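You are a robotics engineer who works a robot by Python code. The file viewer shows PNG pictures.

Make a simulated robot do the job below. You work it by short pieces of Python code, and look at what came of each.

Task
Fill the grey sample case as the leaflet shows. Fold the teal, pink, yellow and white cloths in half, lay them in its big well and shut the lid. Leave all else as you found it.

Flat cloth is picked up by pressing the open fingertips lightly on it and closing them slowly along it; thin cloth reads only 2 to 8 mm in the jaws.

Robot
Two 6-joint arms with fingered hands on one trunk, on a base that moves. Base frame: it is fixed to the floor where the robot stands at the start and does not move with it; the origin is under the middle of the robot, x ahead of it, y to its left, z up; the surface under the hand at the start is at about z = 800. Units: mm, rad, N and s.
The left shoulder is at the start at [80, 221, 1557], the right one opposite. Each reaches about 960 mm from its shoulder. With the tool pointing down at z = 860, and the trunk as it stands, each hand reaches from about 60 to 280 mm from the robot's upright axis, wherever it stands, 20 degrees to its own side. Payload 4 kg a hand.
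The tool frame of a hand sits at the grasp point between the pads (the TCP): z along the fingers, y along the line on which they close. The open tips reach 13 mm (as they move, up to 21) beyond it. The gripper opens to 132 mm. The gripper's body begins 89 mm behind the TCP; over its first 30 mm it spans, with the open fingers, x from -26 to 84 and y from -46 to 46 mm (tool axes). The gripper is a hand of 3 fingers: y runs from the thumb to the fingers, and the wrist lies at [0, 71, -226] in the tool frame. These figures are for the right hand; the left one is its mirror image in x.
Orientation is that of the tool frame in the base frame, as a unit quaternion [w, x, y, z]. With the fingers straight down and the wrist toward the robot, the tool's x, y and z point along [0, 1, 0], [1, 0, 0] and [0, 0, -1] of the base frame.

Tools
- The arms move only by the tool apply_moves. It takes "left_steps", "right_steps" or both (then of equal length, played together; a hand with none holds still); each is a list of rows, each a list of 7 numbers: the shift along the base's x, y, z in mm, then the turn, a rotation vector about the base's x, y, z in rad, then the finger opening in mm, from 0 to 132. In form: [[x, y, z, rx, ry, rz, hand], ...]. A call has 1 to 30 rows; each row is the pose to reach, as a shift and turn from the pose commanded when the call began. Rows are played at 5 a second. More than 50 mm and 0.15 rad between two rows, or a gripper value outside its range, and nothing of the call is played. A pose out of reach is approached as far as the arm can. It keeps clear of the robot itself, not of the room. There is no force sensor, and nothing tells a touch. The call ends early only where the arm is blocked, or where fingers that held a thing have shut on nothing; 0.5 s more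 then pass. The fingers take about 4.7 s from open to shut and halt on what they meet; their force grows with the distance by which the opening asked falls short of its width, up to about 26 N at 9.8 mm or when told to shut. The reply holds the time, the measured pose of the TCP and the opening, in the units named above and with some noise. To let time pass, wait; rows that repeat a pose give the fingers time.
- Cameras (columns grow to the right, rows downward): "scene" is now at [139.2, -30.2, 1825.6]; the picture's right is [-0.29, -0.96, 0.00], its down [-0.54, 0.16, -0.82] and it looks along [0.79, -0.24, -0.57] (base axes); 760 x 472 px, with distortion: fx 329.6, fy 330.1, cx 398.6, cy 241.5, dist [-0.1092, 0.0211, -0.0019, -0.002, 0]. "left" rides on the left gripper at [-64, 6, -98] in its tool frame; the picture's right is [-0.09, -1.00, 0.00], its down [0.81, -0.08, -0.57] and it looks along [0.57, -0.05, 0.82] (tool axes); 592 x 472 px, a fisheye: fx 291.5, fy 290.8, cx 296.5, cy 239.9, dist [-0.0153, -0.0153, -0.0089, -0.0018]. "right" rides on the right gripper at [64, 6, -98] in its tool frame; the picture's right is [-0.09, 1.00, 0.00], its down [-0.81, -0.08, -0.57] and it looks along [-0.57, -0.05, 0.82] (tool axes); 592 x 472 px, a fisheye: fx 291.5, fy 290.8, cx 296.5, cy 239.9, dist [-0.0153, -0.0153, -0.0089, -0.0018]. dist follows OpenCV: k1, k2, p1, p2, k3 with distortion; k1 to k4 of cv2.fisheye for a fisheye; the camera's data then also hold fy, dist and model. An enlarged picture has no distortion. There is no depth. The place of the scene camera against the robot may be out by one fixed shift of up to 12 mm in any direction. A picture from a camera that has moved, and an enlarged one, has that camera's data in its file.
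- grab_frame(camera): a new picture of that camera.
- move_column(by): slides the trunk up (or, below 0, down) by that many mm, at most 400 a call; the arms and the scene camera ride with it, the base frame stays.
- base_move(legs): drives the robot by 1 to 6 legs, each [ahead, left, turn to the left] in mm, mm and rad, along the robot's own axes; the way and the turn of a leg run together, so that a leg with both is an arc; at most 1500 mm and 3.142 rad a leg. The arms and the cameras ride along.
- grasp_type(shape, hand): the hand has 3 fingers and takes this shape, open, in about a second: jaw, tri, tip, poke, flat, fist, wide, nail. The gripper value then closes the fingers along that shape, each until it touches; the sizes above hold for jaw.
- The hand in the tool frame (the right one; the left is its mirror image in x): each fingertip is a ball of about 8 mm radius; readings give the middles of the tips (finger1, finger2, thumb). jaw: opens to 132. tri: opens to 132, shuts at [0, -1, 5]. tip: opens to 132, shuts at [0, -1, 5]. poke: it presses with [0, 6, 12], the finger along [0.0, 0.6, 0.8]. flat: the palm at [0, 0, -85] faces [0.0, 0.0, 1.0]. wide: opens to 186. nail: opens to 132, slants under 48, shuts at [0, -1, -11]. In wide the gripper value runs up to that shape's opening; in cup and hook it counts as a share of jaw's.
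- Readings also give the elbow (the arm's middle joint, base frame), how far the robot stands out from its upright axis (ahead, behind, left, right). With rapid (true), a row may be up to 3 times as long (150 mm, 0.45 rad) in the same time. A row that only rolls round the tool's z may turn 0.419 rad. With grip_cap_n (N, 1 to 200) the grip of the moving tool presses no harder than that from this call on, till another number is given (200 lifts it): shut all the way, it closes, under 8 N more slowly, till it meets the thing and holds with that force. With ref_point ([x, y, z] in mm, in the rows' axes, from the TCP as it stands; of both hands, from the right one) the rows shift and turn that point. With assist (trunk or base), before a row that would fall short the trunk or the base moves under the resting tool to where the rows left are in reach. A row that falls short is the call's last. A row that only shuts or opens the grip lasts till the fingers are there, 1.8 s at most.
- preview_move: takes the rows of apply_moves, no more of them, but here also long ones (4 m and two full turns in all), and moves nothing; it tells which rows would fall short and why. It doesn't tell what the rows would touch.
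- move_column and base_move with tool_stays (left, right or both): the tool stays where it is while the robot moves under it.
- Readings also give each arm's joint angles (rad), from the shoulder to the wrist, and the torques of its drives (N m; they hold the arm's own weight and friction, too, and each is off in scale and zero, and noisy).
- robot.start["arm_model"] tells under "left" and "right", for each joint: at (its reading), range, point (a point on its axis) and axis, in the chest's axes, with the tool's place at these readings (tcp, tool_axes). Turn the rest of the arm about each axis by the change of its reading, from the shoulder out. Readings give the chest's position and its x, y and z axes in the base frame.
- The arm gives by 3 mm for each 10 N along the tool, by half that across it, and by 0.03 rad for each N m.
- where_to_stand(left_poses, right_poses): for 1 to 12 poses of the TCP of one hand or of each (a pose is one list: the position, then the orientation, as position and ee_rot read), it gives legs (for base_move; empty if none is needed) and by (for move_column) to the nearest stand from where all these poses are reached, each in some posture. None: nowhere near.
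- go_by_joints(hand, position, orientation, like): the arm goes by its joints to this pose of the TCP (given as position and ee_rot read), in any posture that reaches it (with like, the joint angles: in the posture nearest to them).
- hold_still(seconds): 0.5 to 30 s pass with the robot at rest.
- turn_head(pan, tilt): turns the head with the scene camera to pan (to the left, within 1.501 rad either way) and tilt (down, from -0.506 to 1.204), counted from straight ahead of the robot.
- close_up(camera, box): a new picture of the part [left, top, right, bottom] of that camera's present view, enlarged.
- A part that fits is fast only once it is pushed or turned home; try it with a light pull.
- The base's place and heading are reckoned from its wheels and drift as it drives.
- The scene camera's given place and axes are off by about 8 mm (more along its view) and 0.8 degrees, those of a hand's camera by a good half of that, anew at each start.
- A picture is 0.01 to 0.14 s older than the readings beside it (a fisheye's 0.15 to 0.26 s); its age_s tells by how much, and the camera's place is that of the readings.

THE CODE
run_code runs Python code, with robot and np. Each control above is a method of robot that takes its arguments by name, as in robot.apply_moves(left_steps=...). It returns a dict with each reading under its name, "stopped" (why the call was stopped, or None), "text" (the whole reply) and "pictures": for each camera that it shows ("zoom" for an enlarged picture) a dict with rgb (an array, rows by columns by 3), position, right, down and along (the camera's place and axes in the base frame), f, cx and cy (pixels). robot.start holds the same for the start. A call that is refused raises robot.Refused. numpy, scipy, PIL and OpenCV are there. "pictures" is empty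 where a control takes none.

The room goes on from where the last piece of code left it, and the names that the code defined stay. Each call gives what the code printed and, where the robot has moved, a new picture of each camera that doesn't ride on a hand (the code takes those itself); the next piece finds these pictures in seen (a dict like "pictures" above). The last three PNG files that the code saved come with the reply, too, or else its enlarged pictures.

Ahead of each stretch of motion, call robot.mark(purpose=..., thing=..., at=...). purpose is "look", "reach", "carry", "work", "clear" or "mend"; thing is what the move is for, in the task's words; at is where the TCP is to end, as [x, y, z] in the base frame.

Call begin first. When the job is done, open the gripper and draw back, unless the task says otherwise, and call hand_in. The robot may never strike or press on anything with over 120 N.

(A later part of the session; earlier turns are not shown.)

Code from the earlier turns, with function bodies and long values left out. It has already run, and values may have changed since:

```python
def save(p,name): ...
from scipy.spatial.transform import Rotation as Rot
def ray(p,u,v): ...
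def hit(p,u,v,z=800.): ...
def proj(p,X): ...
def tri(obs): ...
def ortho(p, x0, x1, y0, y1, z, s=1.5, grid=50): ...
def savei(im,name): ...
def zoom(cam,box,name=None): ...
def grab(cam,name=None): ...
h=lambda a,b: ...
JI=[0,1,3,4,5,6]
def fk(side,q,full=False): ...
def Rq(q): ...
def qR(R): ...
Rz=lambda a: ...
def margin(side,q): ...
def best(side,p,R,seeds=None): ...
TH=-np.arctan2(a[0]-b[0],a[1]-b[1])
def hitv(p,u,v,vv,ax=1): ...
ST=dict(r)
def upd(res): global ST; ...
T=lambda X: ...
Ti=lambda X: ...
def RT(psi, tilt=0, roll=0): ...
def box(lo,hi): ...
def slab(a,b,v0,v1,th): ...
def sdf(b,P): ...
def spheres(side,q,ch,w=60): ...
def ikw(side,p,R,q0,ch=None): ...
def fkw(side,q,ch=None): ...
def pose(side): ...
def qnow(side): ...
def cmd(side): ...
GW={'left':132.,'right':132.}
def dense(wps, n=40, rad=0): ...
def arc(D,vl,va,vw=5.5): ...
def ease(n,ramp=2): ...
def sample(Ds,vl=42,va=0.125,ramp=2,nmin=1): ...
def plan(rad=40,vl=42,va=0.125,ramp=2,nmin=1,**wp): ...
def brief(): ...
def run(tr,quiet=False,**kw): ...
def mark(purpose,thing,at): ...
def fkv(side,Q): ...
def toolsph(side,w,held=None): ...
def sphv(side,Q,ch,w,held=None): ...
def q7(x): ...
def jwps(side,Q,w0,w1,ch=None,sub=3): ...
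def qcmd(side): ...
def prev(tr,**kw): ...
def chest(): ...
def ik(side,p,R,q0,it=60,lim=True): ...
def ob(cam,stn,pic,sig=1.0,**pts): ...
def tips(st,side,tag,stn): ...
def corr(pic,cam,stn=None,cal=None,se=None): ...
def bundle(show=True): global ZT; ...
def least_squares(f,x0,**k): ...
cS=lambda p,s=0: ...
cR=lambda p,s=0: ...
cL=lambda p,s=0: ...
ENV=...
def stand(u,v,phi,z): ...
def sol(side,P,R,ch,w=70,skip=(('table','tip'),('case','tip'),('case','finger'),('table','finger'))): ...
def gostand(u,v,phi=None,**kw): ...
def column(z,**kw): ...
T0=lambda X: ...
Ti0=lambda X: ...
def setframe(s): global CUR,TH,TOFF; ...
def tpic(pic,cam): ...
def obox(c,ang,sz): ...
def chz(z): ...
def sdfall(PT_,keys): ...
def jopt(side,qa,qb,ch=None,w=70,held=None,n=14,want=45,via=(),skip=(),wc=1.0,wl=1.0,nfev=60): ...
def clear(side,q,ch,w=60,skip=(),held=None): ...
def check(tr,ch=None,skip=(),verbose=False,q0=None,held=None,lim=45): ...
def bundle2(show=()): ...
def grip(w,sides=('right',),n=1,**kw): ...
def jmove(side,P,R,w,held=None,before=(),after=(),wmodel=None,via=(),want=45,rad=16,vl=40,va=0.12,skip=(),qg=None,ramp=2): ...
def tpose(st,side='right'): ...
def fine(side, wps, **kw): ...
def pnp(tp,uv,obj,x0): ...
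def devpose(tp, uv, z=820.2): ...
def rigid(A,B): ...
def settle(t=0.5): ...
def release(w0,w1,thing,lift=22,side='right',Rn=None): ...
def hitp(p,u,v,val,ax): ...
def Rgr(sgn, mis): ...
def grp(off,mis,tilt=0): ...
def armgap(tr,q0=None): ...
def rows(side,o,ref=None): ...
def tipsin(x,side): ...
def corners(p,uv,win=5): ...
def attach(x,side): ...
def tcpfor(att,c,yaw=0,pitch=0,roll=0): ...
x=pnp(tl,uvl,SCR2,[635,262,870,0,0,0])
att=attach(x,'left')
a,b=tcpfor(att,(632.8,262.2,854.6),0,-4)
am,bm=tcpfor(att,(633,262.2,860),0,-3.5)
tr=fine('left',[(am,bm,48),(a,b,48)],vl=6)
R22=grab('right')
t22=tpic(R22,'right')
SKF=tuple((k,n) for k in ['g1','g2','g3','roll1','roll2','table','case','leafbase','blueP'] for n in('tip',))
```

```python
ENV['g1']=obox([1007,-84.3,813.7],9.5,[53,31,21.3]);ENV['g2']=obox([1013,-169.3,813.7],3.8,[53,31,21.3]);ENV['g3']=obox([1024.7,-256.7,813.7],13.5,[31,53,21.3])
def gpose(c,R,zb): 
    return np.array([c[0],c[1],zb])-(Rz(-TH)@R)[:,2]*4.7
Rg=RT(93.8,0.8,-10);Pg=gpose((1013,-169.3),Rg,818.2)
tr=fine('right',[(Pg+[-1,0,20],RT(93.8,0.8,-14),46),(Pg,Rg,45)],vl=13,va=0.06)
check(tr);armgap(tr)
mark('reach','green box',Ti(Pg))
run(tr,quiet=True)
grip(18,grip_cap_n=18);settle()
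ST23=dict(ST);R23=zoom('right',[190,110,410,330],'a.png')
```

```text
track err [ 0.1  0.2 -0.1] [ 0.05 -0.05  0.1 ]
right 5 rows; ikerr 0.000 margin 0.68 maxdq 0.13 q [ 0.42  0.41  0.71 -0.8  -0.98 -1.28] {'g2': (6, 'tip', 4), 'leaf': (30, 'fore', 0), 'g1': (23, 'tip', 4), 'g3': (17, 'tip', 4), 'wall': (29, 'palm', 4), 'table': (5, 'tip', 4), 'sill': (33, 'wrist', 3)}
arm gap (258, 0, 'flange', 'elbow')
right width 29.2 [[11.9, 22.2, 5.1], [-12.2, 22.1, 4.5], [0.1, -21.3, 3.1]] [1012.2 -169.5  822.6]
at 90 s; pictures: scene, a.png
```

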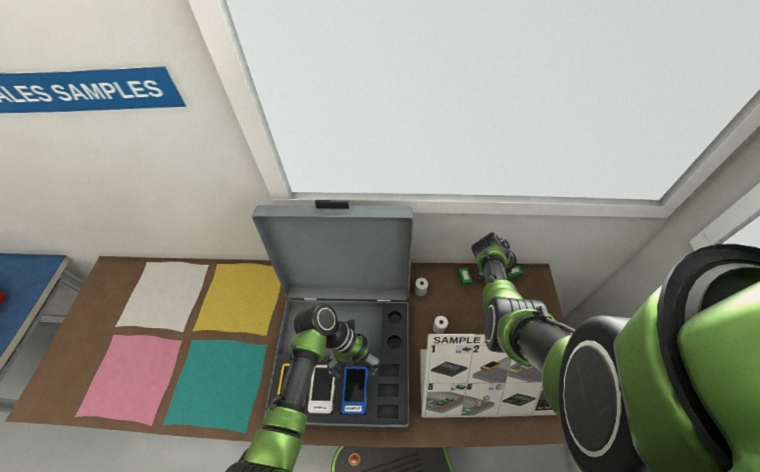

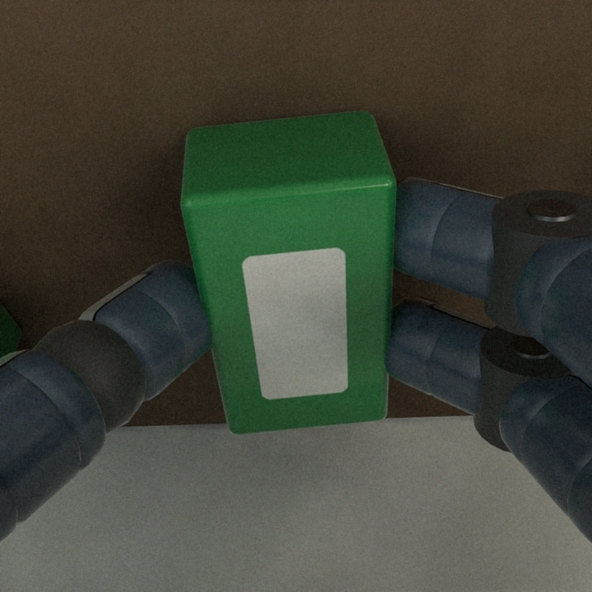

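```python
def boxpose(tp,uv,z):
    c=np.array([hit(tp,u,v,z) for u,v in uv]);ax=(c[2]+c[3]-c[0]-c[1])/2;ay=(c[0]+c[3]-c[1]-c[2])/2
    print('label',np.linalg.norm(ax).round(1),np.linalg.norm(ay).round(1),'cen',c.mean(0).round(1),'ax',np.degrees(np.arctan2(ax[1],ax[0])).round(1),'ay',np.degrees(np.arctan2(ay[1],ay[0])).round(1))
    return np.r_[c.mean(0),0,0,np.arctan2(ax[1],ax[0])]
UVG=[(241,257),(345,247),(348,393),(262,401)]
x=boxpose(tpic(R23,'right'),UVG,824.3);att=attach(x,'right');print(att[0])
HG=[list(att[0]+att[1]@np.array([a,0,-10]))+[17] for a in(-13,0,13)]
ENV.pop('g2')
Pp,Rp=tcpfor(att,(579.3,169.2,872),-90)
p=T(cmd('right')[0])
q1=ikw('right',Ti(p+[-2,0,16]),RT(93.8,0.8,-13),qnow('right'))[0]
pre=[(Ti(p+[-2,0,16]),RT(93.8,0.8,-13),18),(Ti(p+[-10,0,40]),RT(92,1,-18),18)]
qa=ikw('right',*pre[-1][:2],q1)[0]
sR=sol('right',Pp+[3,0,10],Rp,chest(),30);print(sR[0][JI],sR[1],sR[2][:3])
QR=jopt('right',qa,sR[0],w=30,held=HG)
wr=pre+jwps('right',QR,18,18)+[(Ti(Pp),Rp,18)]
sL=sol('left',(610,600,980),RT(-105,-10),chest(),80);print(sL[0][JI],sL[1],sL[2][:3])
pl_,Rl_=cmd('left');preL=[(pl_+Rz(TH)@[-3,10,20],Rl_,74)]
QL=jopt('left',ikw('left',*preL[0][:2],qnow('left'))[0],sL[0],w=80)
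wl=preL+jwps('left',QL,74,74)
tr=plan(rad=16,vl=40,va=0.13,ramp=2,left=wl,right=wr)
check({'right':tr['right']},held=HG);check({'left':tr['left']});armgap(tr);prev(tr)
print(np.array([np.r_[T(a[0]),T(b[0])] for a,b in zip(tr['left'],tr['right'])]).round(0))
```

```text
label 34.1 16.4 cen [1015.4 -168.7  824.3] ax 3.3 ay -85.5
[-3.54  0.48 -1.1 ]
[-0.74 -0.19  1.64  0.53 -1.92  1.16] 0.08508598768536113 [(46, 'blueP', 'tip'), (76, 'leaf', 'tip'), (101, 'leafbase', 'tip')]
[ 0.21 -0.36  2.03 -0.67 -1.08 -2.2 ] 0.5376891503640948 [(136, 'yelP', 'tip'), (198, 'whiteP', 'tip'), (215, 'case', 'palm')]
right 32 rows; ikerr 0.000 margin 0.09 maxdq 0.18 q [-0.75 -0.19  1.61  0.53 -1.89  1.15] {'table': (3, 'held', 0), 'wall': (23, 'held', 0), 'g3': (31, 'tip', 0), 'sill': (33, 'wrist', 0), 'g1': (36, 'tip', 0), 'leaf': (32, 'cam', 13), 'lid': (38, 'held', 12), 'roll2': (42, 'held', 10), 'case': (4, 'held', 31), 'blueP': (33, 'held', 31)}
left 32 rows; ikerr 0.000 margin 0.29 maxdq 0.16 q [ 0.21 -0.36  2.03 -0.67 -1.08 -2.2 ] {'whiteP': (34, 'tip', 0), 'blueP': (35, 'tip', 0), 'case': (37, 'tip', 0)}
arm gap (176, 30, 'wrist', 'wrist')
every row is in reach
left fingertips at the last pose, as now bent (base frame): [[731.0, 357.0, 967.0], [751.0, 344.0, 967.0], [789.0, 425.0, 984.0]]
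right fingertips at the last pose, as now bent (base frame): [[628.0, -7.0, 863.0], [621.0, -30.0, 868.0], [584.0, -5.0, 867.0]]
[[ 671.  267.  894. 1011. -170.  832.]
 [ 671.  278.  903. 1006. -170.  850.]
 [ 672.  290.  904.  993. -158.  871.]
 [ 673.  302.  906.  976. -137.  883.]
 [ 674.  314.  908.  959. -116.  893.]
 [ 674.  326.  910.  943.  -94.  902.]
 [ 674.  339.  913.  926.  -72.  910.]
 [ 674.  351.  915.  910.  -49.  916.]
 [ 674.  364.  918.  894.  -25.  920.]
 [ 673.  376.  921.  879.   -0.  923.]
 [ 671.  388.  924.  864.   25.  924.]
 [ 670.  401.  927.  852.   51.  923.]
 [ 668.  413.  930.  841.   78.  921.]
 [ 666.  424.  933.  833.  105.  918.]
 [ 663.  436.  936.  826.  133.  916.]
 [ 661.  447.  939.  818.  161.  914.]
 [ 658.  458.  942.  809.  182.  913.]
 [ 655.  469.  945.  798.  196.  913.]
 [ 652.  480.  948.  786.  204.  913.]
 [ 649.  490.  950.  772.  208.  914.]
 [ 646.  500.  953.  758.  210.  914.]
 [ 643.  510.  956.  742.  210.  914.]
 [ 639.  521.  958.  726.  208.  913.]
 [ 636.  531.  961.  709.  205.  911.]
 [ 632.  541.  963.  691.  201.  909.]
 [ 629.  551.  966.  673.  197.  905.]
 [ 625.  561.  969.  654.  192.  900.]
 [ 621.  570.  972.  634.  187.  895.]
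 [ 618.  580.  974.  615.  182.  890.]
 [ 614.  590.  977.  596.  176.  884.]
 [ 611.  597.  979.  583.  173.  878.]
 [ 610.  600.  980.  579.  172.  870.]]
at 90 s; pictures: scene
```

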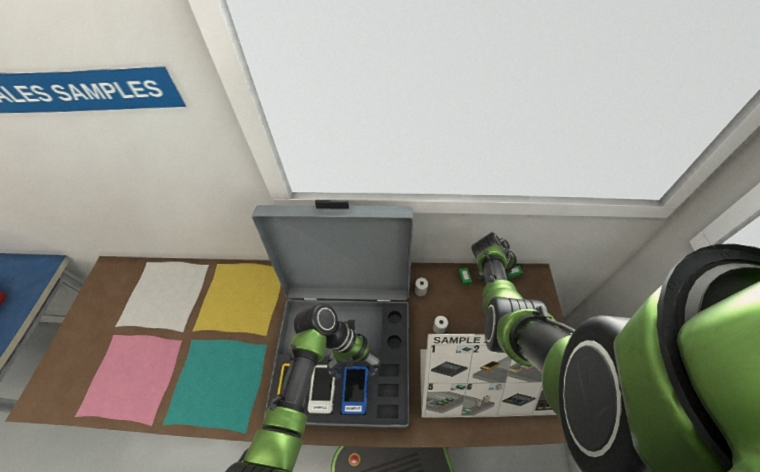

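```python
def fit30(rad=16,ramp=2,vl=38,va=0.12,**wp):
    while True:
        tr=plan(rad=rad,vl=vl,va=va,ramp=ramp,**wp)
        if len(next(iter(tr.values())))<=30 or vl>48: return tr
        vl*=1.02;va=min(va*1.02,0.142)
tr=fit30(left=wl,right=wr);print(len(tr['left']),[np.linalg.norm(np.diff(np.array(rows(s,tr[s]))[:,3:6],axis=0),axis=1).max() for s in tr])
mark('carry','green box',Ti(Pp))
run(tr,quiet=True);settle();brief()
R24=grab('right');RX24=zoom('right',[190,110,410,330],'a.png')
savei(ortho(tpic(R24,'right'),530,730,100,260,836,s=4,grid=10),'b.png')
Y24=zoom('scene',[350,360,420,430],'c.png')
```

```text
30 [np.float64(0.18336746905413134), np.float64(0.10822879039073101)]
left T [610.3 599.9 979.6] w 72.7 q [ 0.2  -0.35  2.02 -0.68 -1.09 -2.19] cmd err [ 0.3 -0.1 -0.4]
right T [579.  172.7 870.2] w 27.0 q [-0.74 -0.18  1.6   0.53 -1.89  1.13] cmd err [ 0.2  0.2 -0.1]
chest [ 353.4  140.2 1559.3] robot [377.7, 23.7, -0.004] clock 97.8 stopped None
at 98 s; pictures: scene, a.png, b.png, c.png
```

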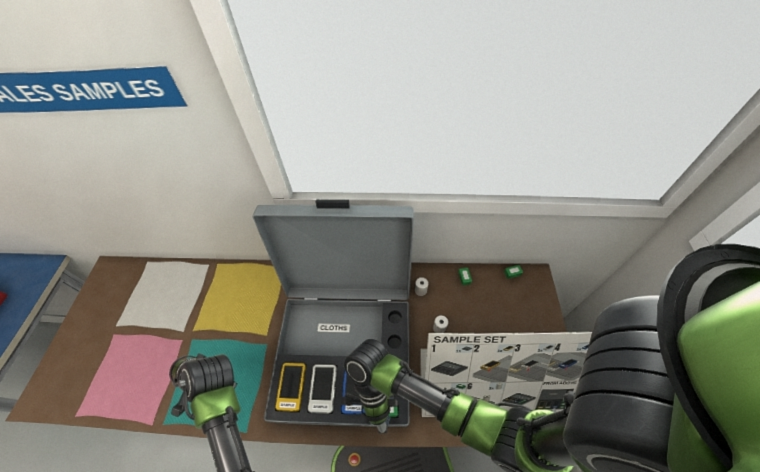

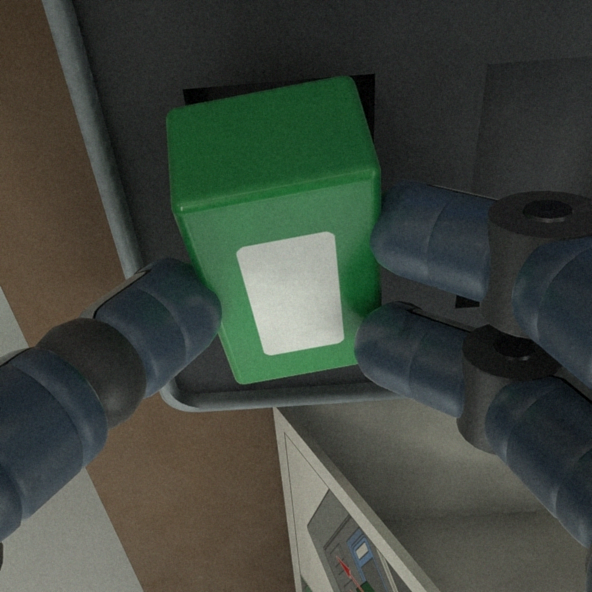

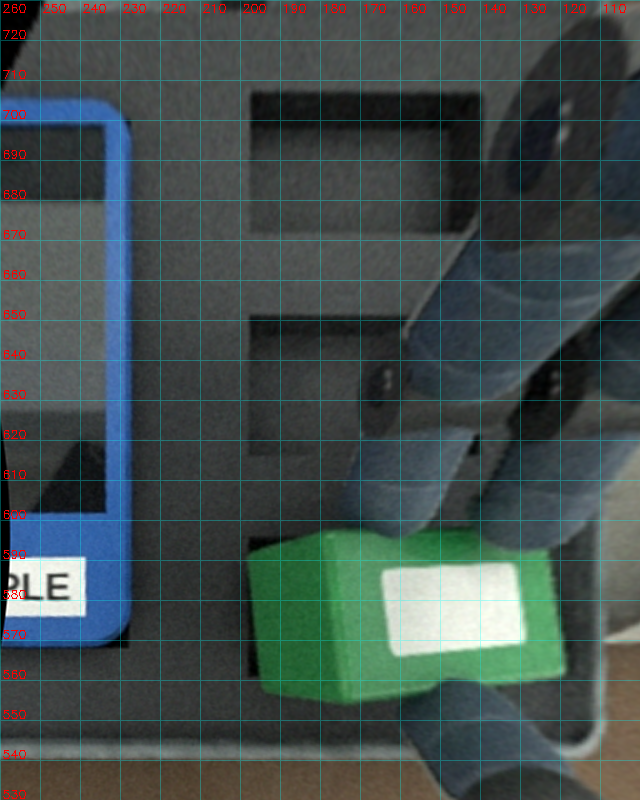

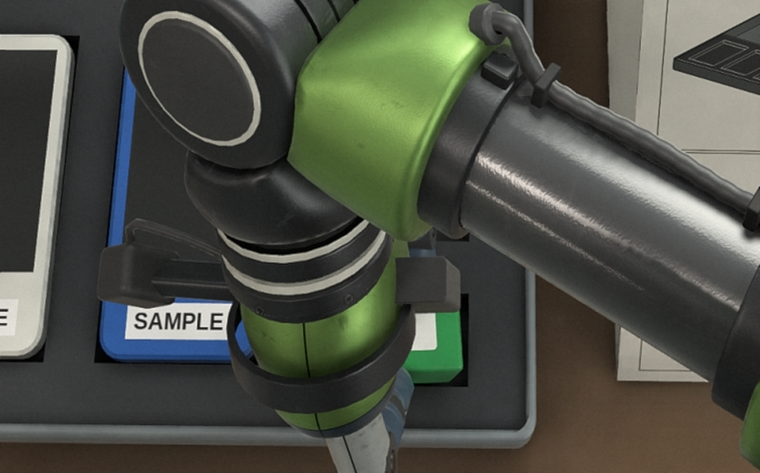

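```python
Lg,Wg,Hg=26.2,15.4,21.5
OBJ=[[-Lg,-Wg,0],[-Lg,Wg,0],[Lg,-Wg,0],[-Lg,-Wg,-Hg],[-Lg,Wg,-Hg],[-16.5,-8,0],[-16.5,8,0],[16.5,8,0],[16.5,-8,0]]
# in the picture, right = box +y when +x points away from the camera
uv0=[(181,201),(396,180),(230,435),(186,127),(374,110),(241,257),(345,247),(348,393),(262,401)]
uv1=[(172,209),(382,170),(237,385),(167,110),(353,73),(235,247),(335,230),(345,343),(264,357)]
t0=tpic(R23,'right');t1=tpic(RX24,'right')
xa=pnp(t0,uv0,OBJ,[1014,-169,824,0,0,0.06])
p_,R_=tpose(ST23);Rd=Rot.from_rotvec(xa[3:]).as_matrix();print([(Rd.T@(p_+R_@np.array(t)-xa[:3])).round(1) for t in ST23['right_fingertips']])
xb=pnp(t1,uv1,OBJ,[579,169,866,0,0,-1.5]);tipsin(xb,'right')
print(np.degrees(Rot.from_rotvec(xb[3:]).as_euler('ZYX')))
print(hit(t1,183,89,836),hit(t1,376,73,836))
ok=abs(xb[0]-579)<6 and abs(xb[1]-169)<6 and 858<xb[2]<872
if ok:
    att=attach(xb,'right');c=(hit(t1,183,89,836)+hit(t1,376,73,836))/2+[0,-28.7,0];print(c)
    a1,b1=tcpfor(att,(c[0],c[1],862),-90);a2,b2=tcpfor(att,(c[0],c[1],851),-90)
    tr=fine('right',[(a1,b1,18),(a2,b2,18)],vl=7,va=0.07,rad=0);check(tr,skip=('case',))
    mark('carry','green box',Ti(a2));run(tr)
    RX25=zoom('right',[190,110,410,330],'a.png');Y25=zoom('scene',[350,360,420,430],'c.png')
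```

```text
pnp pos [1011.8 -168.9  827.7] rot deg [-1.2  0.2  3.4] res 3.2
[array([-10.7,  21.8, -11.4]), array([12.9, 21.8, -6.6]), array([  1.1, -21.7,  -8.9])]
pnp pos [578.9 172.7 867.7] rot deg [  7.   13.7 -85.7] res 3.4
[array([-9.5, 22.3, -5.5]), array([12.8, 17. ,  4.8]), array([ -0.2, -20.1,  -3.3])]
[-86.67  13.42  -3.95]
[561.14 197.75 836.  ] [596.3  197.66 836.  ]
[578.72 169.01 836.  ]
track err [ 0.2  0.2 -0.1] [0.17 0.39 0.2 ]
right 7 rows; ikerr 0.000 margin 0.09 maxdq 0.06 q [-0.84 -0.08  1.42  0.46 -1.89  1.37] {'blueP': (38, 'tip', 6), 'table': (34, 'tip', 6)}
left T [610.1 600.5 979.7] w 72.7 q [ 0.2  -0.35  2.02 -0.68 -1.09 -2.19] cmd err [ 0.1  0.5 -0.3]
right T [578.3 171.5 855.1] w 27.4 q [-0.84 -0.08  1.42  0.46 -1.88  1.37] cmd err [-0.1  2.1  1.6]
chest [ 353.3  141.  1559.4] robot [377.8, 23.7, -0.004] clock 99.6 stopped None
at 100 s; pictures: scene, a.png, c.png
```

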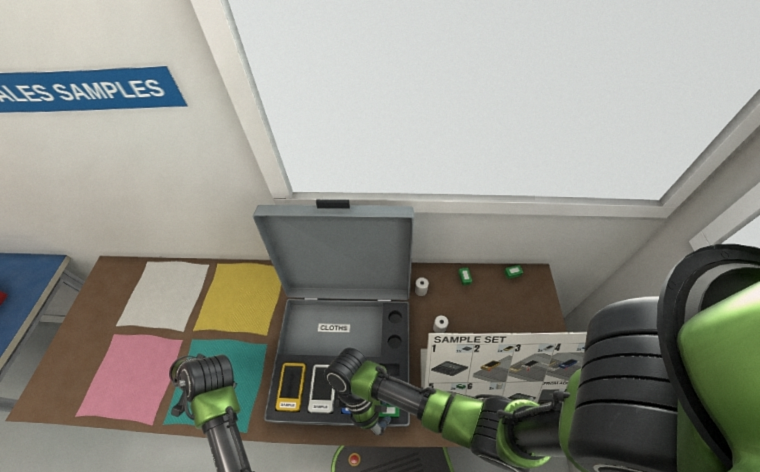

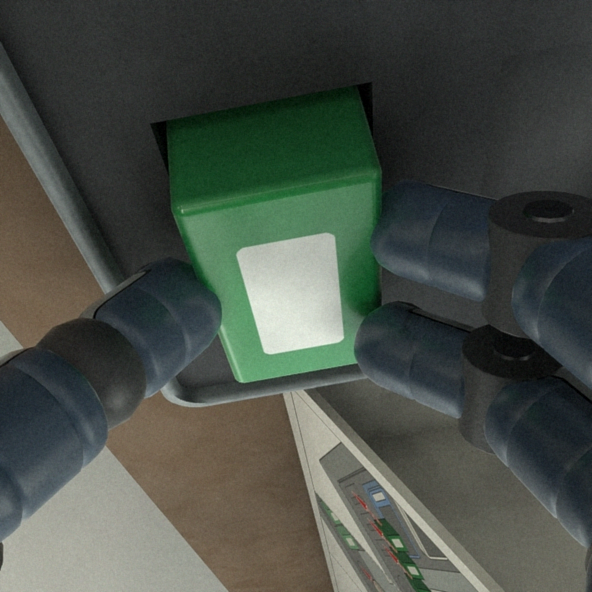

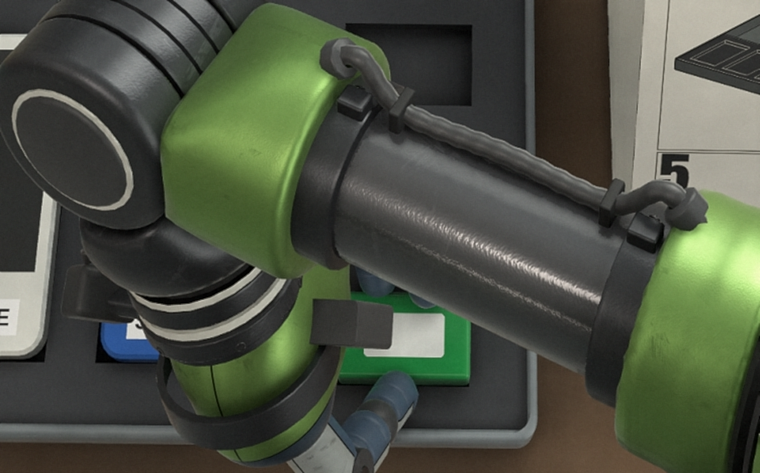

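```python
release(27.4,45,'green box',lift=0)
column(1583);brief()
R26=zoom('right',[190,110,410,330],'a.png');Y26=zoom('scene',[350,360,420,430],'c.png')
ENV['gP1']=obox([579,169,839],90,[53,31,22])
Rg=RT(99.5,0.8,-10);Pg=gpose((1007,-84.3),Rg,816.5)
p=T(cmd('right')[0]);Rc=cmd('right')[1]
tr=jmove('right',Pg+[-3,0,38],RT(99.5,0.8,-17),46,before=[(p+[3,2,12],Rc,41)],vl=42,va=0.135)
print(np.array([T(o[0]) for o in tr['right']]).round(0))
```

```text
left T [610.3 600.  979.8] w 72.7 q [ 0.2  -0.35  2.02 -0.68 -1.09 -2.19] cmd err [ 0.3 -0.  -0.2]
right T [578.7 169.8 855. ] w 40.0 q [-0.84 -0.08  1.42  0.46 -1.89  1.37] cmd err [ 0.3  0.5 -0.5]
chest [ 353.6  140.2 1559.3] robot [377.7, 23.6, -0.004] clock 101.0 stopped None
left T [ 610.4  600.2 1003.7] w 72.7 q [ 0.2  -0.35  2.02 -0.68 -1.09 -2.19] cmd err 
right T [578.4 169.7 879. ] w 39.6 q [-0.84 -0.08  1.42  0.46 -1.89  1.37] cmd err 
chest [ 353.6  140.5 1583.1] robot [377.7, 23.7, -0.004] clock 102.2 stopped None
goal [ 0.26  0.23  1.   -0.79 -1.01 -1.23] 0.97
right 28 rows; ikerr 0.000 margin 0.09 maxdq 0.19 q [ 0.26  0.23  1.   -0.79 -1.01 -1.23] {'gP1': (24, 'tip', 0), 'case': (32, 'tip', 0), 'table': (40, 'tip', 27), 'leaf': (41, 'flange', 9), 'lid': (42, 'cam', 10), 'g1': (23, 'tip', 27)}
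every row is in reach
right fingertips at the last pose, as now bent (base frame): [[924.0, -357.0, 851.0], [946.0, -360.0, 858.0], [927.0, -413.0, 855.0]]
[[ 583.  171.  889.]
 [ 602.  170.  896.]
 [ 630.  167.  903.]
 [ 663.  162.  913.]
 [ 700.  153.  924.]
 [ 737.  140.  935.]
 [ 773.  125.  945.]
 [ 807.  105.  954.]
 [ 838.   80.  960.]
 [ 858.   60.  960.]
 [ 871.   46.  958.]
 [ 883.   34.  954.]
 [ 894.   23.  950.]
 [ 905.   13.  944.]
 [ 916.    3.  938.]
 [ 926.   -6.  932.]
 [ 936.  -15.  925.]
 [ 945.  -23.  919.]
 [ 954.  -31.  912.]
 [ 962.  -38.  905.]
 [ 969.  -45.  898.]
 [ 976.  -52.  892.]
 [ 983.  -59.  885.]
 [ 989.  -66.  878.]
 [ 994.  -72.  872.]
 [ 999.  -78.  865.]
 [1002.  -82.  861.]
 [1003.  -84.  859.]]
at 102 s; pictures: scene, a.png, c.png
```

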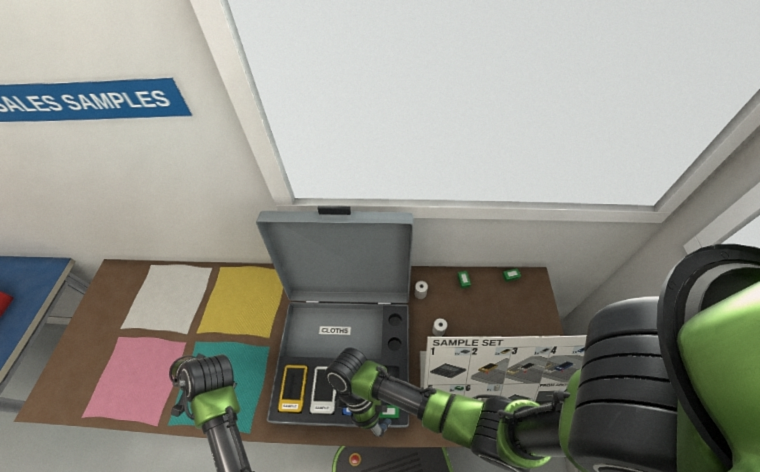

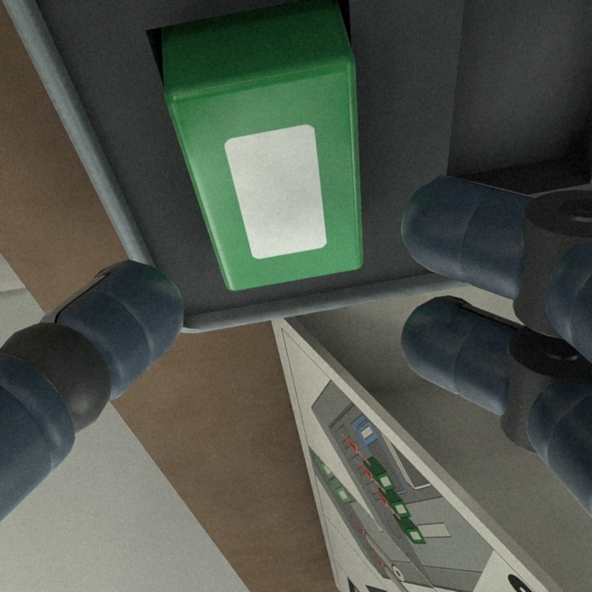

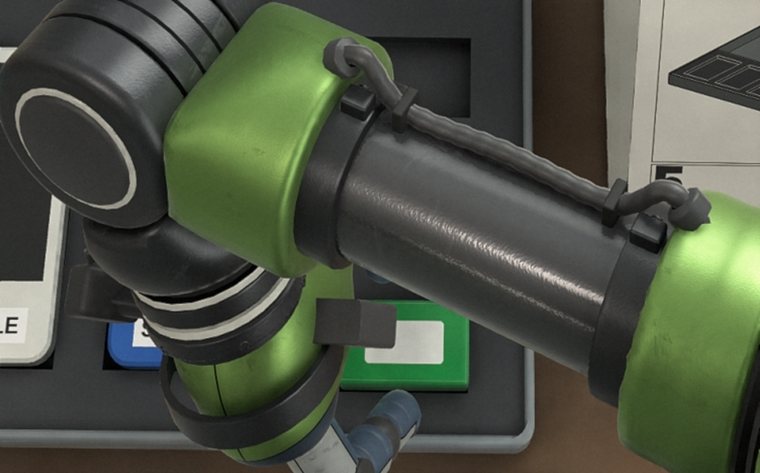

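```python
mark('reach','green box',Ti(Pg))
run(tr,quiet=True)
Pg=gpose((1007.6,-84.2),Rg,815.8)
tr=plan(rad=10,vl=14,va=0.06,ramp=1,right=[(Ti(Pg+[-1,0,18]),RT(99.5,0.8,-13),46),(Ti(Pg),Rg,45)]);check(tr)
run(tr,quiet=True)
grip(20,grip_cap_n=9);settle()
ST27=dict(ST);R27=zoom('right',[190,110,410,330],'a.png');print(ST['right_width'])
```

```text
right 4 rows; ikerr 0.000 margin 0.54 maxdq 0.15 q [ 0.25  0.43  0.58 -0.85 -0.95 -1.13] {'g1': (6, 'tip', 3), 'table': (2, 'tip', 3), 'sill': (43, 'wrist', 1), 'wall': (34, 'palm', 3)}
right width 29.2 [[11.3, 22.8, 5.4], [-12.4, 23.1, 5.3], [0.2, -22.7, 2.5]] [1006.7  -85.   820.7]
29.2
at 112 s; pictures: scene, a.png
```

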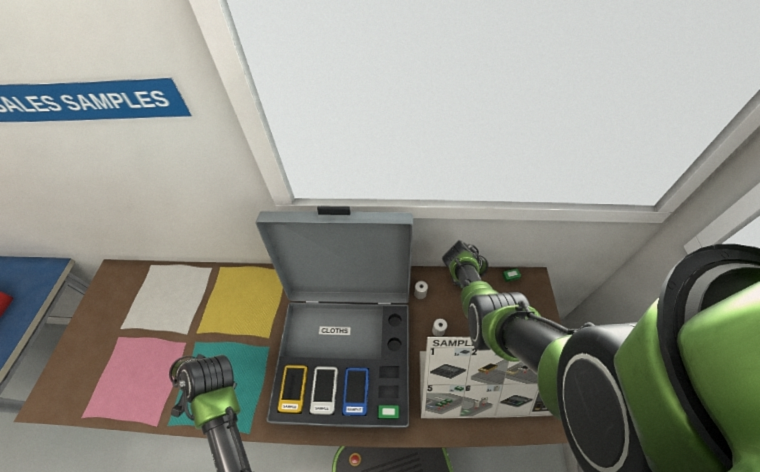

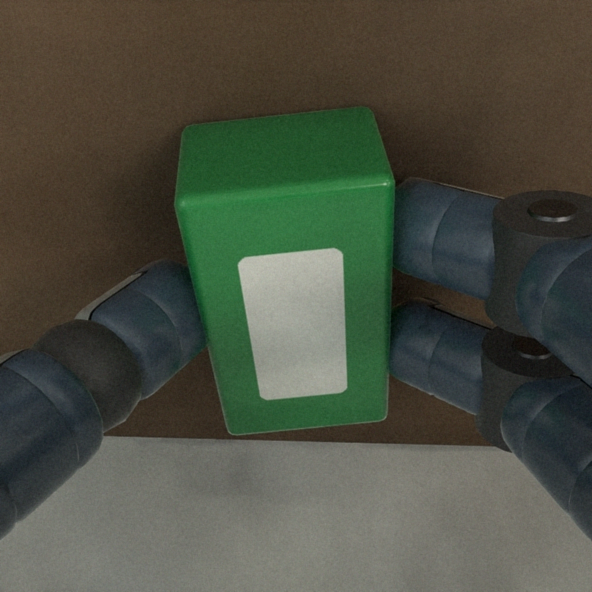

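```python
uv=[(175,201),(395,180),(227,436),(181,126),(373,106),(236,257),(343,247),(348,394),(260,402)]
x=pnp(tpic(R27,'right'),uv,OBJ,[1007,-84,824,0,0,0.16]);tipsin(x,'right');x[3:5]=0
att=attach(x,'right');HG=[list(att[0]+att[1]@np.array([a,0,-10]))+[17] for a in(-13,0,13)]
ENV.pop('g1')
Pp,Rp=tcpfor(att,(688.8,169,869),-90)
Ph,Rh=tcpfor(att,(692,171,882),-90,0,0);Rh=Rh@Rot.from_euler('X',-np.radians(4)).as_matrix()
p=T(cmd('right')[0])
tr=jmove('right',Ph,Rh,20,held=HG,wmodel=30,before=[(p+[-2,0,16],RT(99.5,0.8,-13),20),(p+[-10,0,40],RT(97,1,-18),20)],after=[(Pp,Rp,20)],vl=34,va=0.115,want=40)
print(np.array([T(o[0]) for o in tr['right']]).round(0))
```

```text
pnp pos [1005.1  -84.9  827.1] rot deg [-1.   0.6  9.1] res 2.9
[array([ -9.2,  22.4, -12.2]), array([14.6, 23.1, -8.7]), array([  2. , -22.7,  -9.7])]
goal [-0.5  -0.03  1.4   0.34 -1.92  0.89] 0.09
right 28 rows; ikerr 0.000 margin 0.09 maxdq 0.22 q [-0.47  0.01  1.31  0.37 -1.92  0.86] {'table': (7, 'held', 0), 'wall': (34, 'held', 0), 'sill': (44, 'wrist', 0), 'leaf': (36, 'flange', 20), 'lid': (38, 'cam', 16), 'roll2': (41, 'tip', 18), 'case': (1, 'held', 27), 'blueP': (33, 'held', 27)}
every row is in reach
right fingertips at the last pose, as now bent (base frame): [[731.0, -46.0, 856.0], [725.0, -69.0, 860.0], [686.0, -43.0, 859.0]]
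[[1005.  -84.  832.]
 [1000.  -84.  852.]
 [ 994.  -81.  863.]
 [ 990.  -76.  865.]
 [ 985.  -70.  869.]
 [ 981.  -65.  872.]
 [ 976.  -60.  875.]
 [ 970.  -54.  879.]
 [ 964.  -48.  883.]
 [ 958.  -42.  886.]
 [ 951.  -36.  890.]
 [ 943.  -29.  894.]
 [ 935.  -22.  898.]
 [ 926.  -14.  902.]
 [ 917.   -6.  906.]
 [ 906.    3.  910.]
 [ 895.   13.  914.]
 [ 884.   25.  917.]
 [ 871.   39.  919.]
 [ 854.   57.  920.]
 [ 832.   83.  918.]
 [ 808.  106.  914.]
 [ 782.  126.  907.]
 [ 754.  143.  898.]
 [ 727.  157.  888.]
 [ 703.  166.  879.]
 [ 690.  169.  870.]
 [ 689.  167.  862.]]
at 112 s; pictures: scene
```

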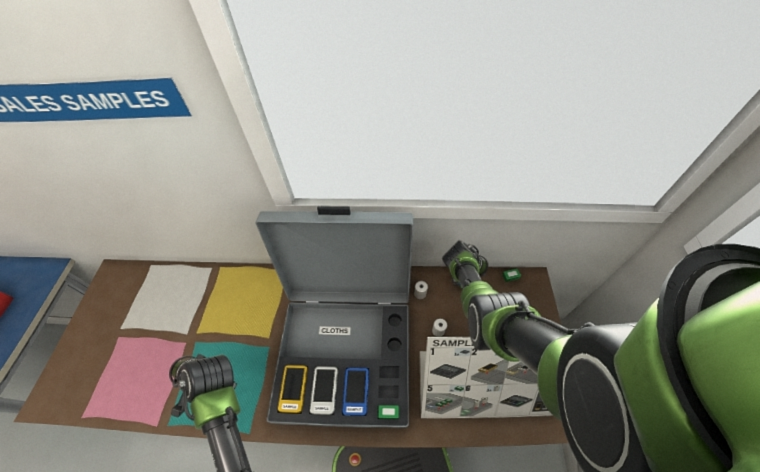

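```python
mark('carry','green box',Ti(Pp))
run(tr,quiet=True);settle();brief()
R28=grab('right');RX28=zoom('right',[190,110,410,330],'a.png')
savei(ortho(tpic(R28,'right'),600,780,100,260,836,s=4,grid=10),'b.png')
Y28=zoom('scene',[355,340,425,410],'c.png')
```

```text
left T [ 610.5  600.  1003.5] w 72.7 q [ 0.2  -0.35  2.02 -0.68 -1.09 -2.19] cmd err 
right T [688.7 167.  862. ] w 29.5 q [-0.47  0.01  1.3   0.37 -1.92  0.85] cmd err [ 0.1 -0.5 -0.5]
chest [ 353.8  140.4 1583.1] robot [377.7, 23.7, -0.004] clock 119.1 stopped None
at 119 s; pictures: scene, a.png, b.png, c.png
```

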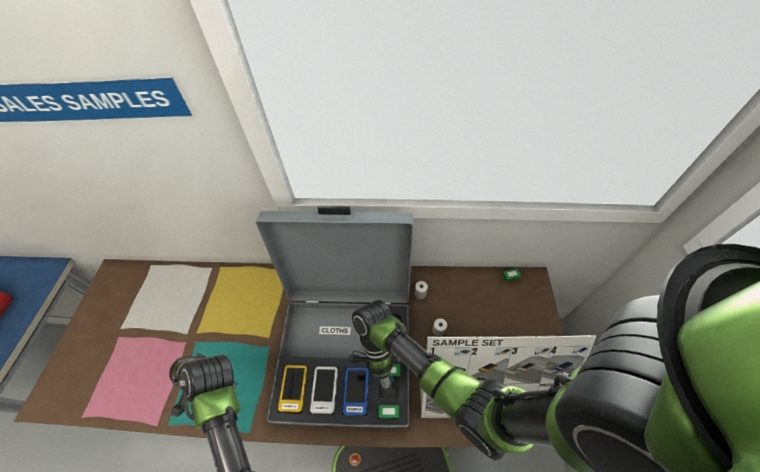

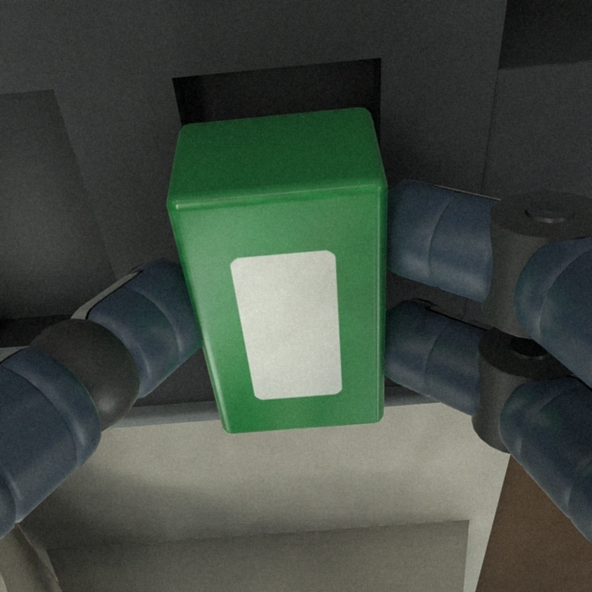

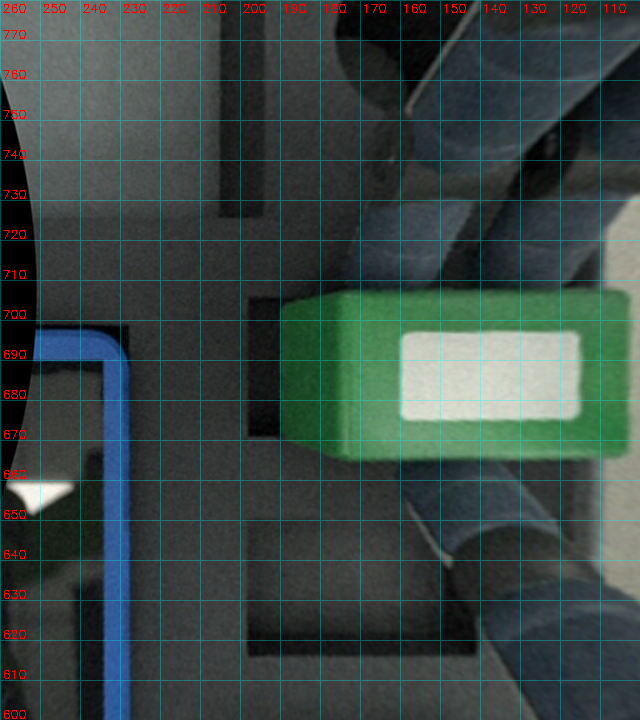

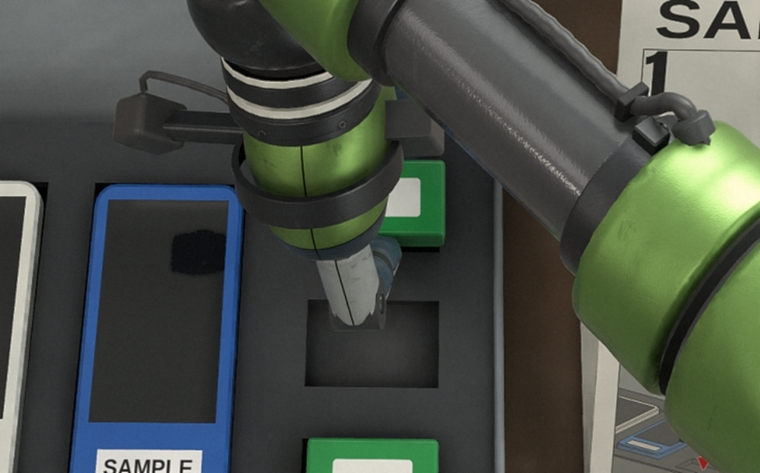

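```python
t1=tpic(RX28,'right');ts=tpic(Y28,'scene')
uv=[(167,201),(387,180),(224,434),(181,126),(373,106),(229,258),(336,250),(343,393),(255,401)]
OBJ2=np.array(OBJ)*1.025
x=pnp(t1,uv,OBJ2,[689,169,869,0,0,-1.57]);tipsin(x,'right');print(np.degrees(Rot.from_rotvec(x[3:]).as_euler('ZYX')))
print(tri([(t1,224,434),(ts,445.5,234)]),tri([(t1,383,422),(ts,444.5,160)]))
print('p2 right scene',hit(ts,439,302,836),hit(ts,438,387,836),'p3 left hand',hit(t1,172,78,836),hit(t1,381,58,836))
```

```text
pnp pos [687.4 166.3 866.6] rot deg [  1.7  -0.9 -89.5] res 4.3
[array([-12.1,  22.9, -11.1]), array([11.6, 22.9, -7.7]), array([  0.2, -21.9,  -8.9])]
[-89.45   0.49   1.69]
(array([672.4 , 138.35, 865.36]), [0.6610405281379944, 0.6610405281378944]) (array([703.6 , 138.79, 865.79]), [0.3283350692767263, 0.3283350692766738])
p2 right scene [651.05 140.49 836.  ] [617.   140.66 836.  ] p3 left hand [671.03 197.74 836.  ] [706.02 197.6  836.  ]
at 119 s; pictures: none, as the robot has not moved
```

```python
def nudge(side,steps,w=None,dyaw=0):
    p0,Rc=cmd(side);w=GW[side] if w is None else w
    return {side:[(p0+Rz(TH)@np.array(s,float),Rz(np.radians(dyaw))@Rc,w) for s in steps]}
tr=nudge('right',[(0.7,2.8,-2),(0.9,3.3,-5),(0.9,3.3,-8.5),(0.9,3.3,-10.8)],dyaw=-0.5)
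mark('carry','green box',tr['right'][-1][0]);run(tr)
RX29=zoom('right',[190,110,410,330],'a.png');Y29=zoom('scene',[355,340,425,410],'c.png')
```

```text
left T [ 610.3  600.  1003.7] w 72.7 q [ 0.2  -0.35  2.02 -0.68 -1.09 -2.19] cmd err 
right T [689.6 170.7 851.9] w 29.5 q [-0.47  0.03  1.25  0.37 -1.88  0.85] cmd err [ 0.2 -0.1  0.2]
chest [ 353.8  140.3 1583.1] robot [377.7, 23.7, -0.004] clock 120.2 stopped None
at 120 s; pictures: scene, a.png, c.png
```

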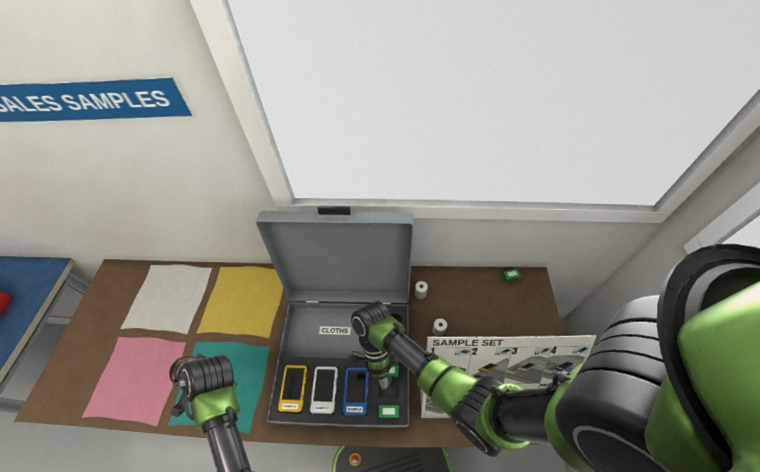

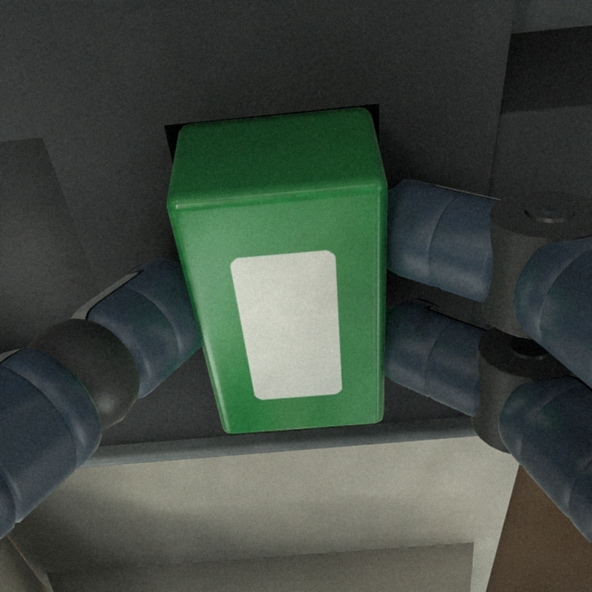

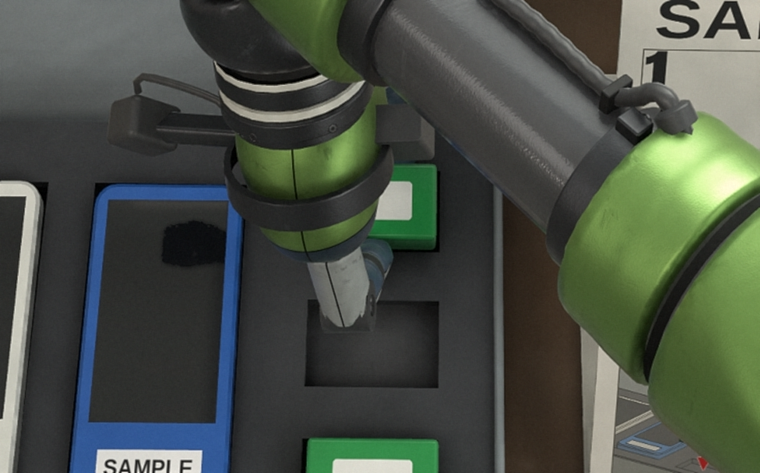

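```python
Rc=cmd('right')[1]
release(29.5,44,'green box',lift=24,Rn=Rc@Rot.from_euler('X',-np.radians(3)).as_matrix())
R30=zoom('right',[190,90,410,310],'a.png')
ENV['gP3']=obox([688.5,169,839],90,[54,31.5,22]);ENV['g3']=obox([1025.3,-256.6,814],13.5,[31.5,54,22.5])
Rg=RT(103.5,0.8,-14);Pg=gpose((1025.3,-256.6),Rg,815.8)
for z in(1560,1555,1550): s=sol('right',Pg,Rg,chz(z),68,SKF);print(s[0][JI],s[2][:3])
Ph=Pg+[-6,0,36+28];Rh=RT(103.5,0.8,-21)
p=T(cmd('right')[0]);Rc=cmd('right')[1]
tr=jmove('right',Ph,Rh,70,before=[(p+[6,-1,7],Rc@Rot.from_euler('X',-np.radians(2)).as_matrix(),44)],vl=42,va=0.135)
print(np.array([T(o[0]) for o in tr['right']]).round(0))
```

```text
left T [ 610.3  600.  1003.6] w 72.7 q [ 0.2  -0.35  2.02 -0.68 -1.09 -2.19] cmd err 
right T [689.2 170.2 875.1] w 42.8 q [-0.5  -0.02  1.39  0.36 -1.92  0.89] cmd err [-0.2 -0.5 -0.6]
chest [ 353.6  140.2 1583.1] robot [377.7, 23.7, -0.004] clock 122.4 stopped None
[ 0.63  0.49  0.55 -0.83 -0.63 -1.46] [(23, 'wall', 'palm'), (25, 'g3', 'finger'), (39, 'table', 'finger')]
[ 0.63  0.47  0.6  -0.8  -0.65 -1.5 ] [(23, 'wall', 'palm'), (25, 'g3', 'finger'), (39, 'table', 'finger')]
[ 0.63  0.45  0.65 -0.77 -0.67 -1.54] [(23, 'wall', 'palm'), (25, 'g3', 'finger'), (39, 'table', 'finger')]
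goal [ 0.67  0.29  0.98 -0.61 -0.69 -1.67] 0.95
right 27 rows; ikerr 0.000 margin 0.09 maxdq 0.21 q [ 0.67  0.29  0.98 -0.61 -0.69 -1.67] {'gP3': (17, 'tip', 0), 'case': (25, 'tip', 0), 'leaf': (41, 'flange', 5), 'lid': (41, 'cam', 7), 'wall': (29, 'tip', 26)}
every row is in reach
right fingertips at the last pose, as now bent (base frame): [[885.0, -523.0, 876.0], [907.0, -526.0, 884.0], [891.0, -585.0, 880.0]]
[[ 697.  169.  883.]
 [ 712.  166.  891.]
 [ 733.  159.  903.]
 [ 757.  150.  916.]
 [ 784.  135.  933.]
 [ 814.  112.  949.]
 [ 840.   82.  960.]
 [ 861.   49.  964.]
 [ 877.   21.  962.]
 [ 891.   -5.  957.]
 [ 904.  -28.  951.]
 [ 915.  -50.  945.]
 [ 926.  -69.  938.]
 [ 936.  -88.  932.]
 [ 945. -105.  927.]
 [ 953. -121.  921.]
 [ 961. -137.  916.]
 [ 969. -152.  911.]
 [ 976. -166.  907.]
 [ 982. -180.  903.]
 [ 988. -194.  899.]
 [ 995. -207.  895.]
 [1001. -220.  892.]
 [1007. -232.  889.]
 [1012. -245.  886.]
 [1016. -253.  885.]
 [1018. -257.  884.]]
at 122 s; pictures: scene, a.png
```

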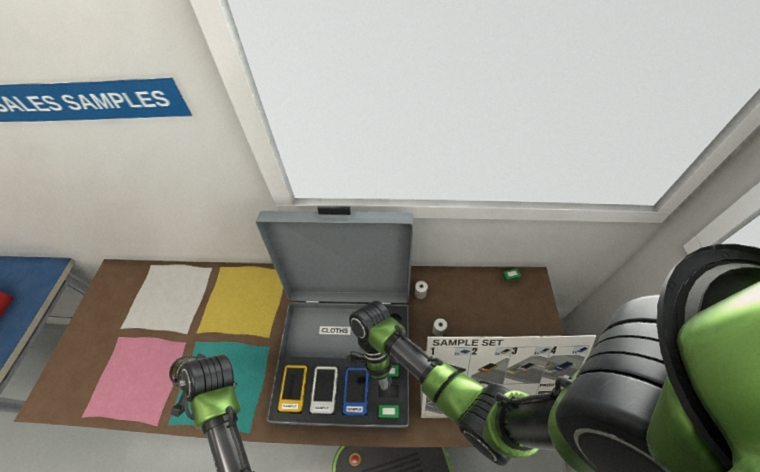

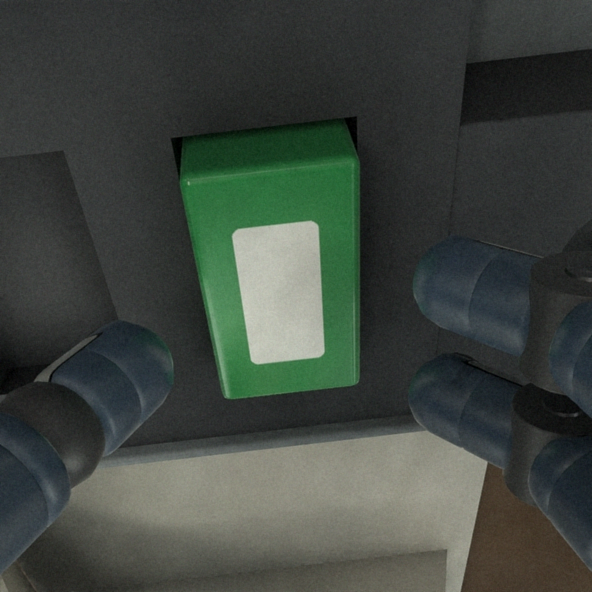

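```python
mark('reach','green box',Ti(Pg))
run(tr,quiet=True);column(1555);settle();brief()
R31=grab('right');RX31=zoom('right',[190,90,410,310],'a.png')
savei(ortho(tpic(R31,'right'),985,1065,-305,-205,825,s=7,grid=10),'b.png')
```

```text
left T [610.7 599.4 976.2] w 72.7 q [ 0.2  -0.35  2.02 -0.68 -1.09 -2.19] cmd err 
right T [1018.2 -257.   856.7] w 68.4 q [ 0.67  0.28  0.99 -0.6  -0.69 -1.68] cmd err 
chest [ 354.7  138.9 1555.2] robot [377.7, 23.7, -0.004] clock 130.1 stopped None
at 130 s; pictures: scene, a.png, b.png
```

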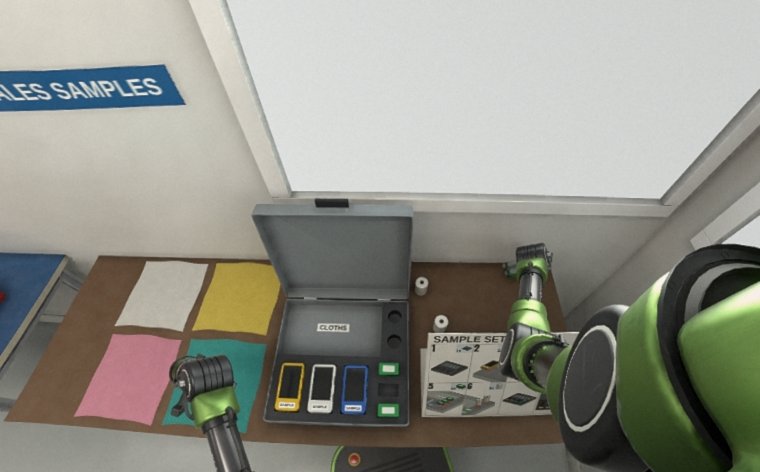

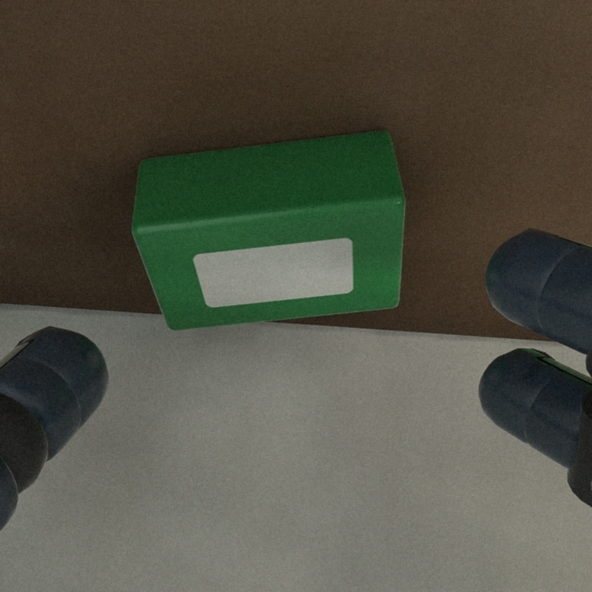

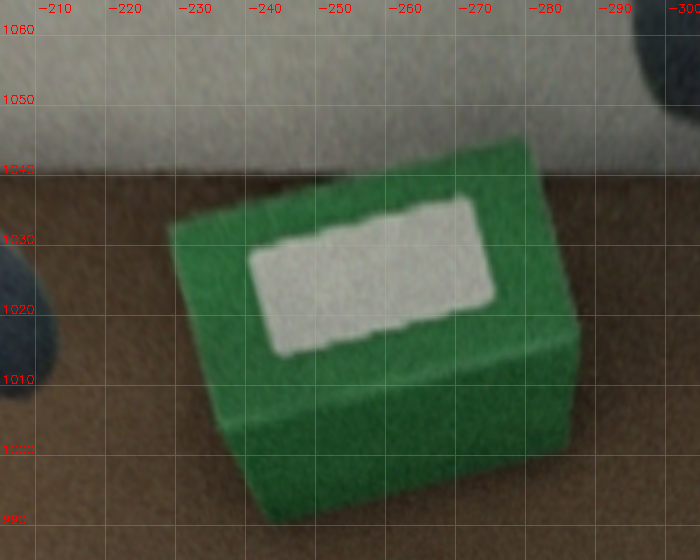

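```python
t1=tpic(RX31,'right')
a,b=hit(t1,138,157,803.4),hit(t1,389,129,803.4);print(a,b,np.linalg.norm(a-b))
an=np.arctan2((b-a)[1],(b-a)[0]);c1=(a+b)/2+15.5*np.array([np.sin(an),-np.cos(an),0]);print(np.degrees(an),c1)
c=np.array([(c1[0]+1025)/2,(c1[1]-258.3)/2]);print(c)
Rg=RT(104,0.8,-14);Pg=gpose(c,Rg,815.8)
tr=fine('right',[(Pg+[-1,0,18],RT(104,0.8,-17),68.4),(Pg,Rg,68.4)],vl=13,va=0.06);check(tr)
mark('reach','green box',Ti(Pg))
run(tr,quiet=True)
grip(42,grip_cap_n=9);settle()
ST32=dict(ST);R32=zoom('right',[190,110,410,330],'a.png');print(ST['right_width'])
```

```text
[1016.04 -287.8   803.4 ] [1003.13 -236.21  803.4 ] 53.18287548062932
104.04773736892166 [1024.62 -258.24  803.4 ]
[1024.81 -258.27]
track err [0. 0. 0.] [0. 0. 0.]
right 4 rows; ikerr 0.000 margin 0.59 maxdq 0.13 q [ 0.64  0.46  0.62 -0.79 -0.65 -1.52] {'g3': (5, 'tip', 2), 'wall': (24, 'palm', 3), 'table': (2, 'tip', 3), 'leaf': (40, 'fore', 0)}
right width 51.1 [[11.7, 34.2, 5.8], [-12.3, 33.3, 5.2], [-0.2, -34.8, 4.2]] [1023.9 -259.1  819.6]
50.8
at 133 s; pictures: scene, a.png
```

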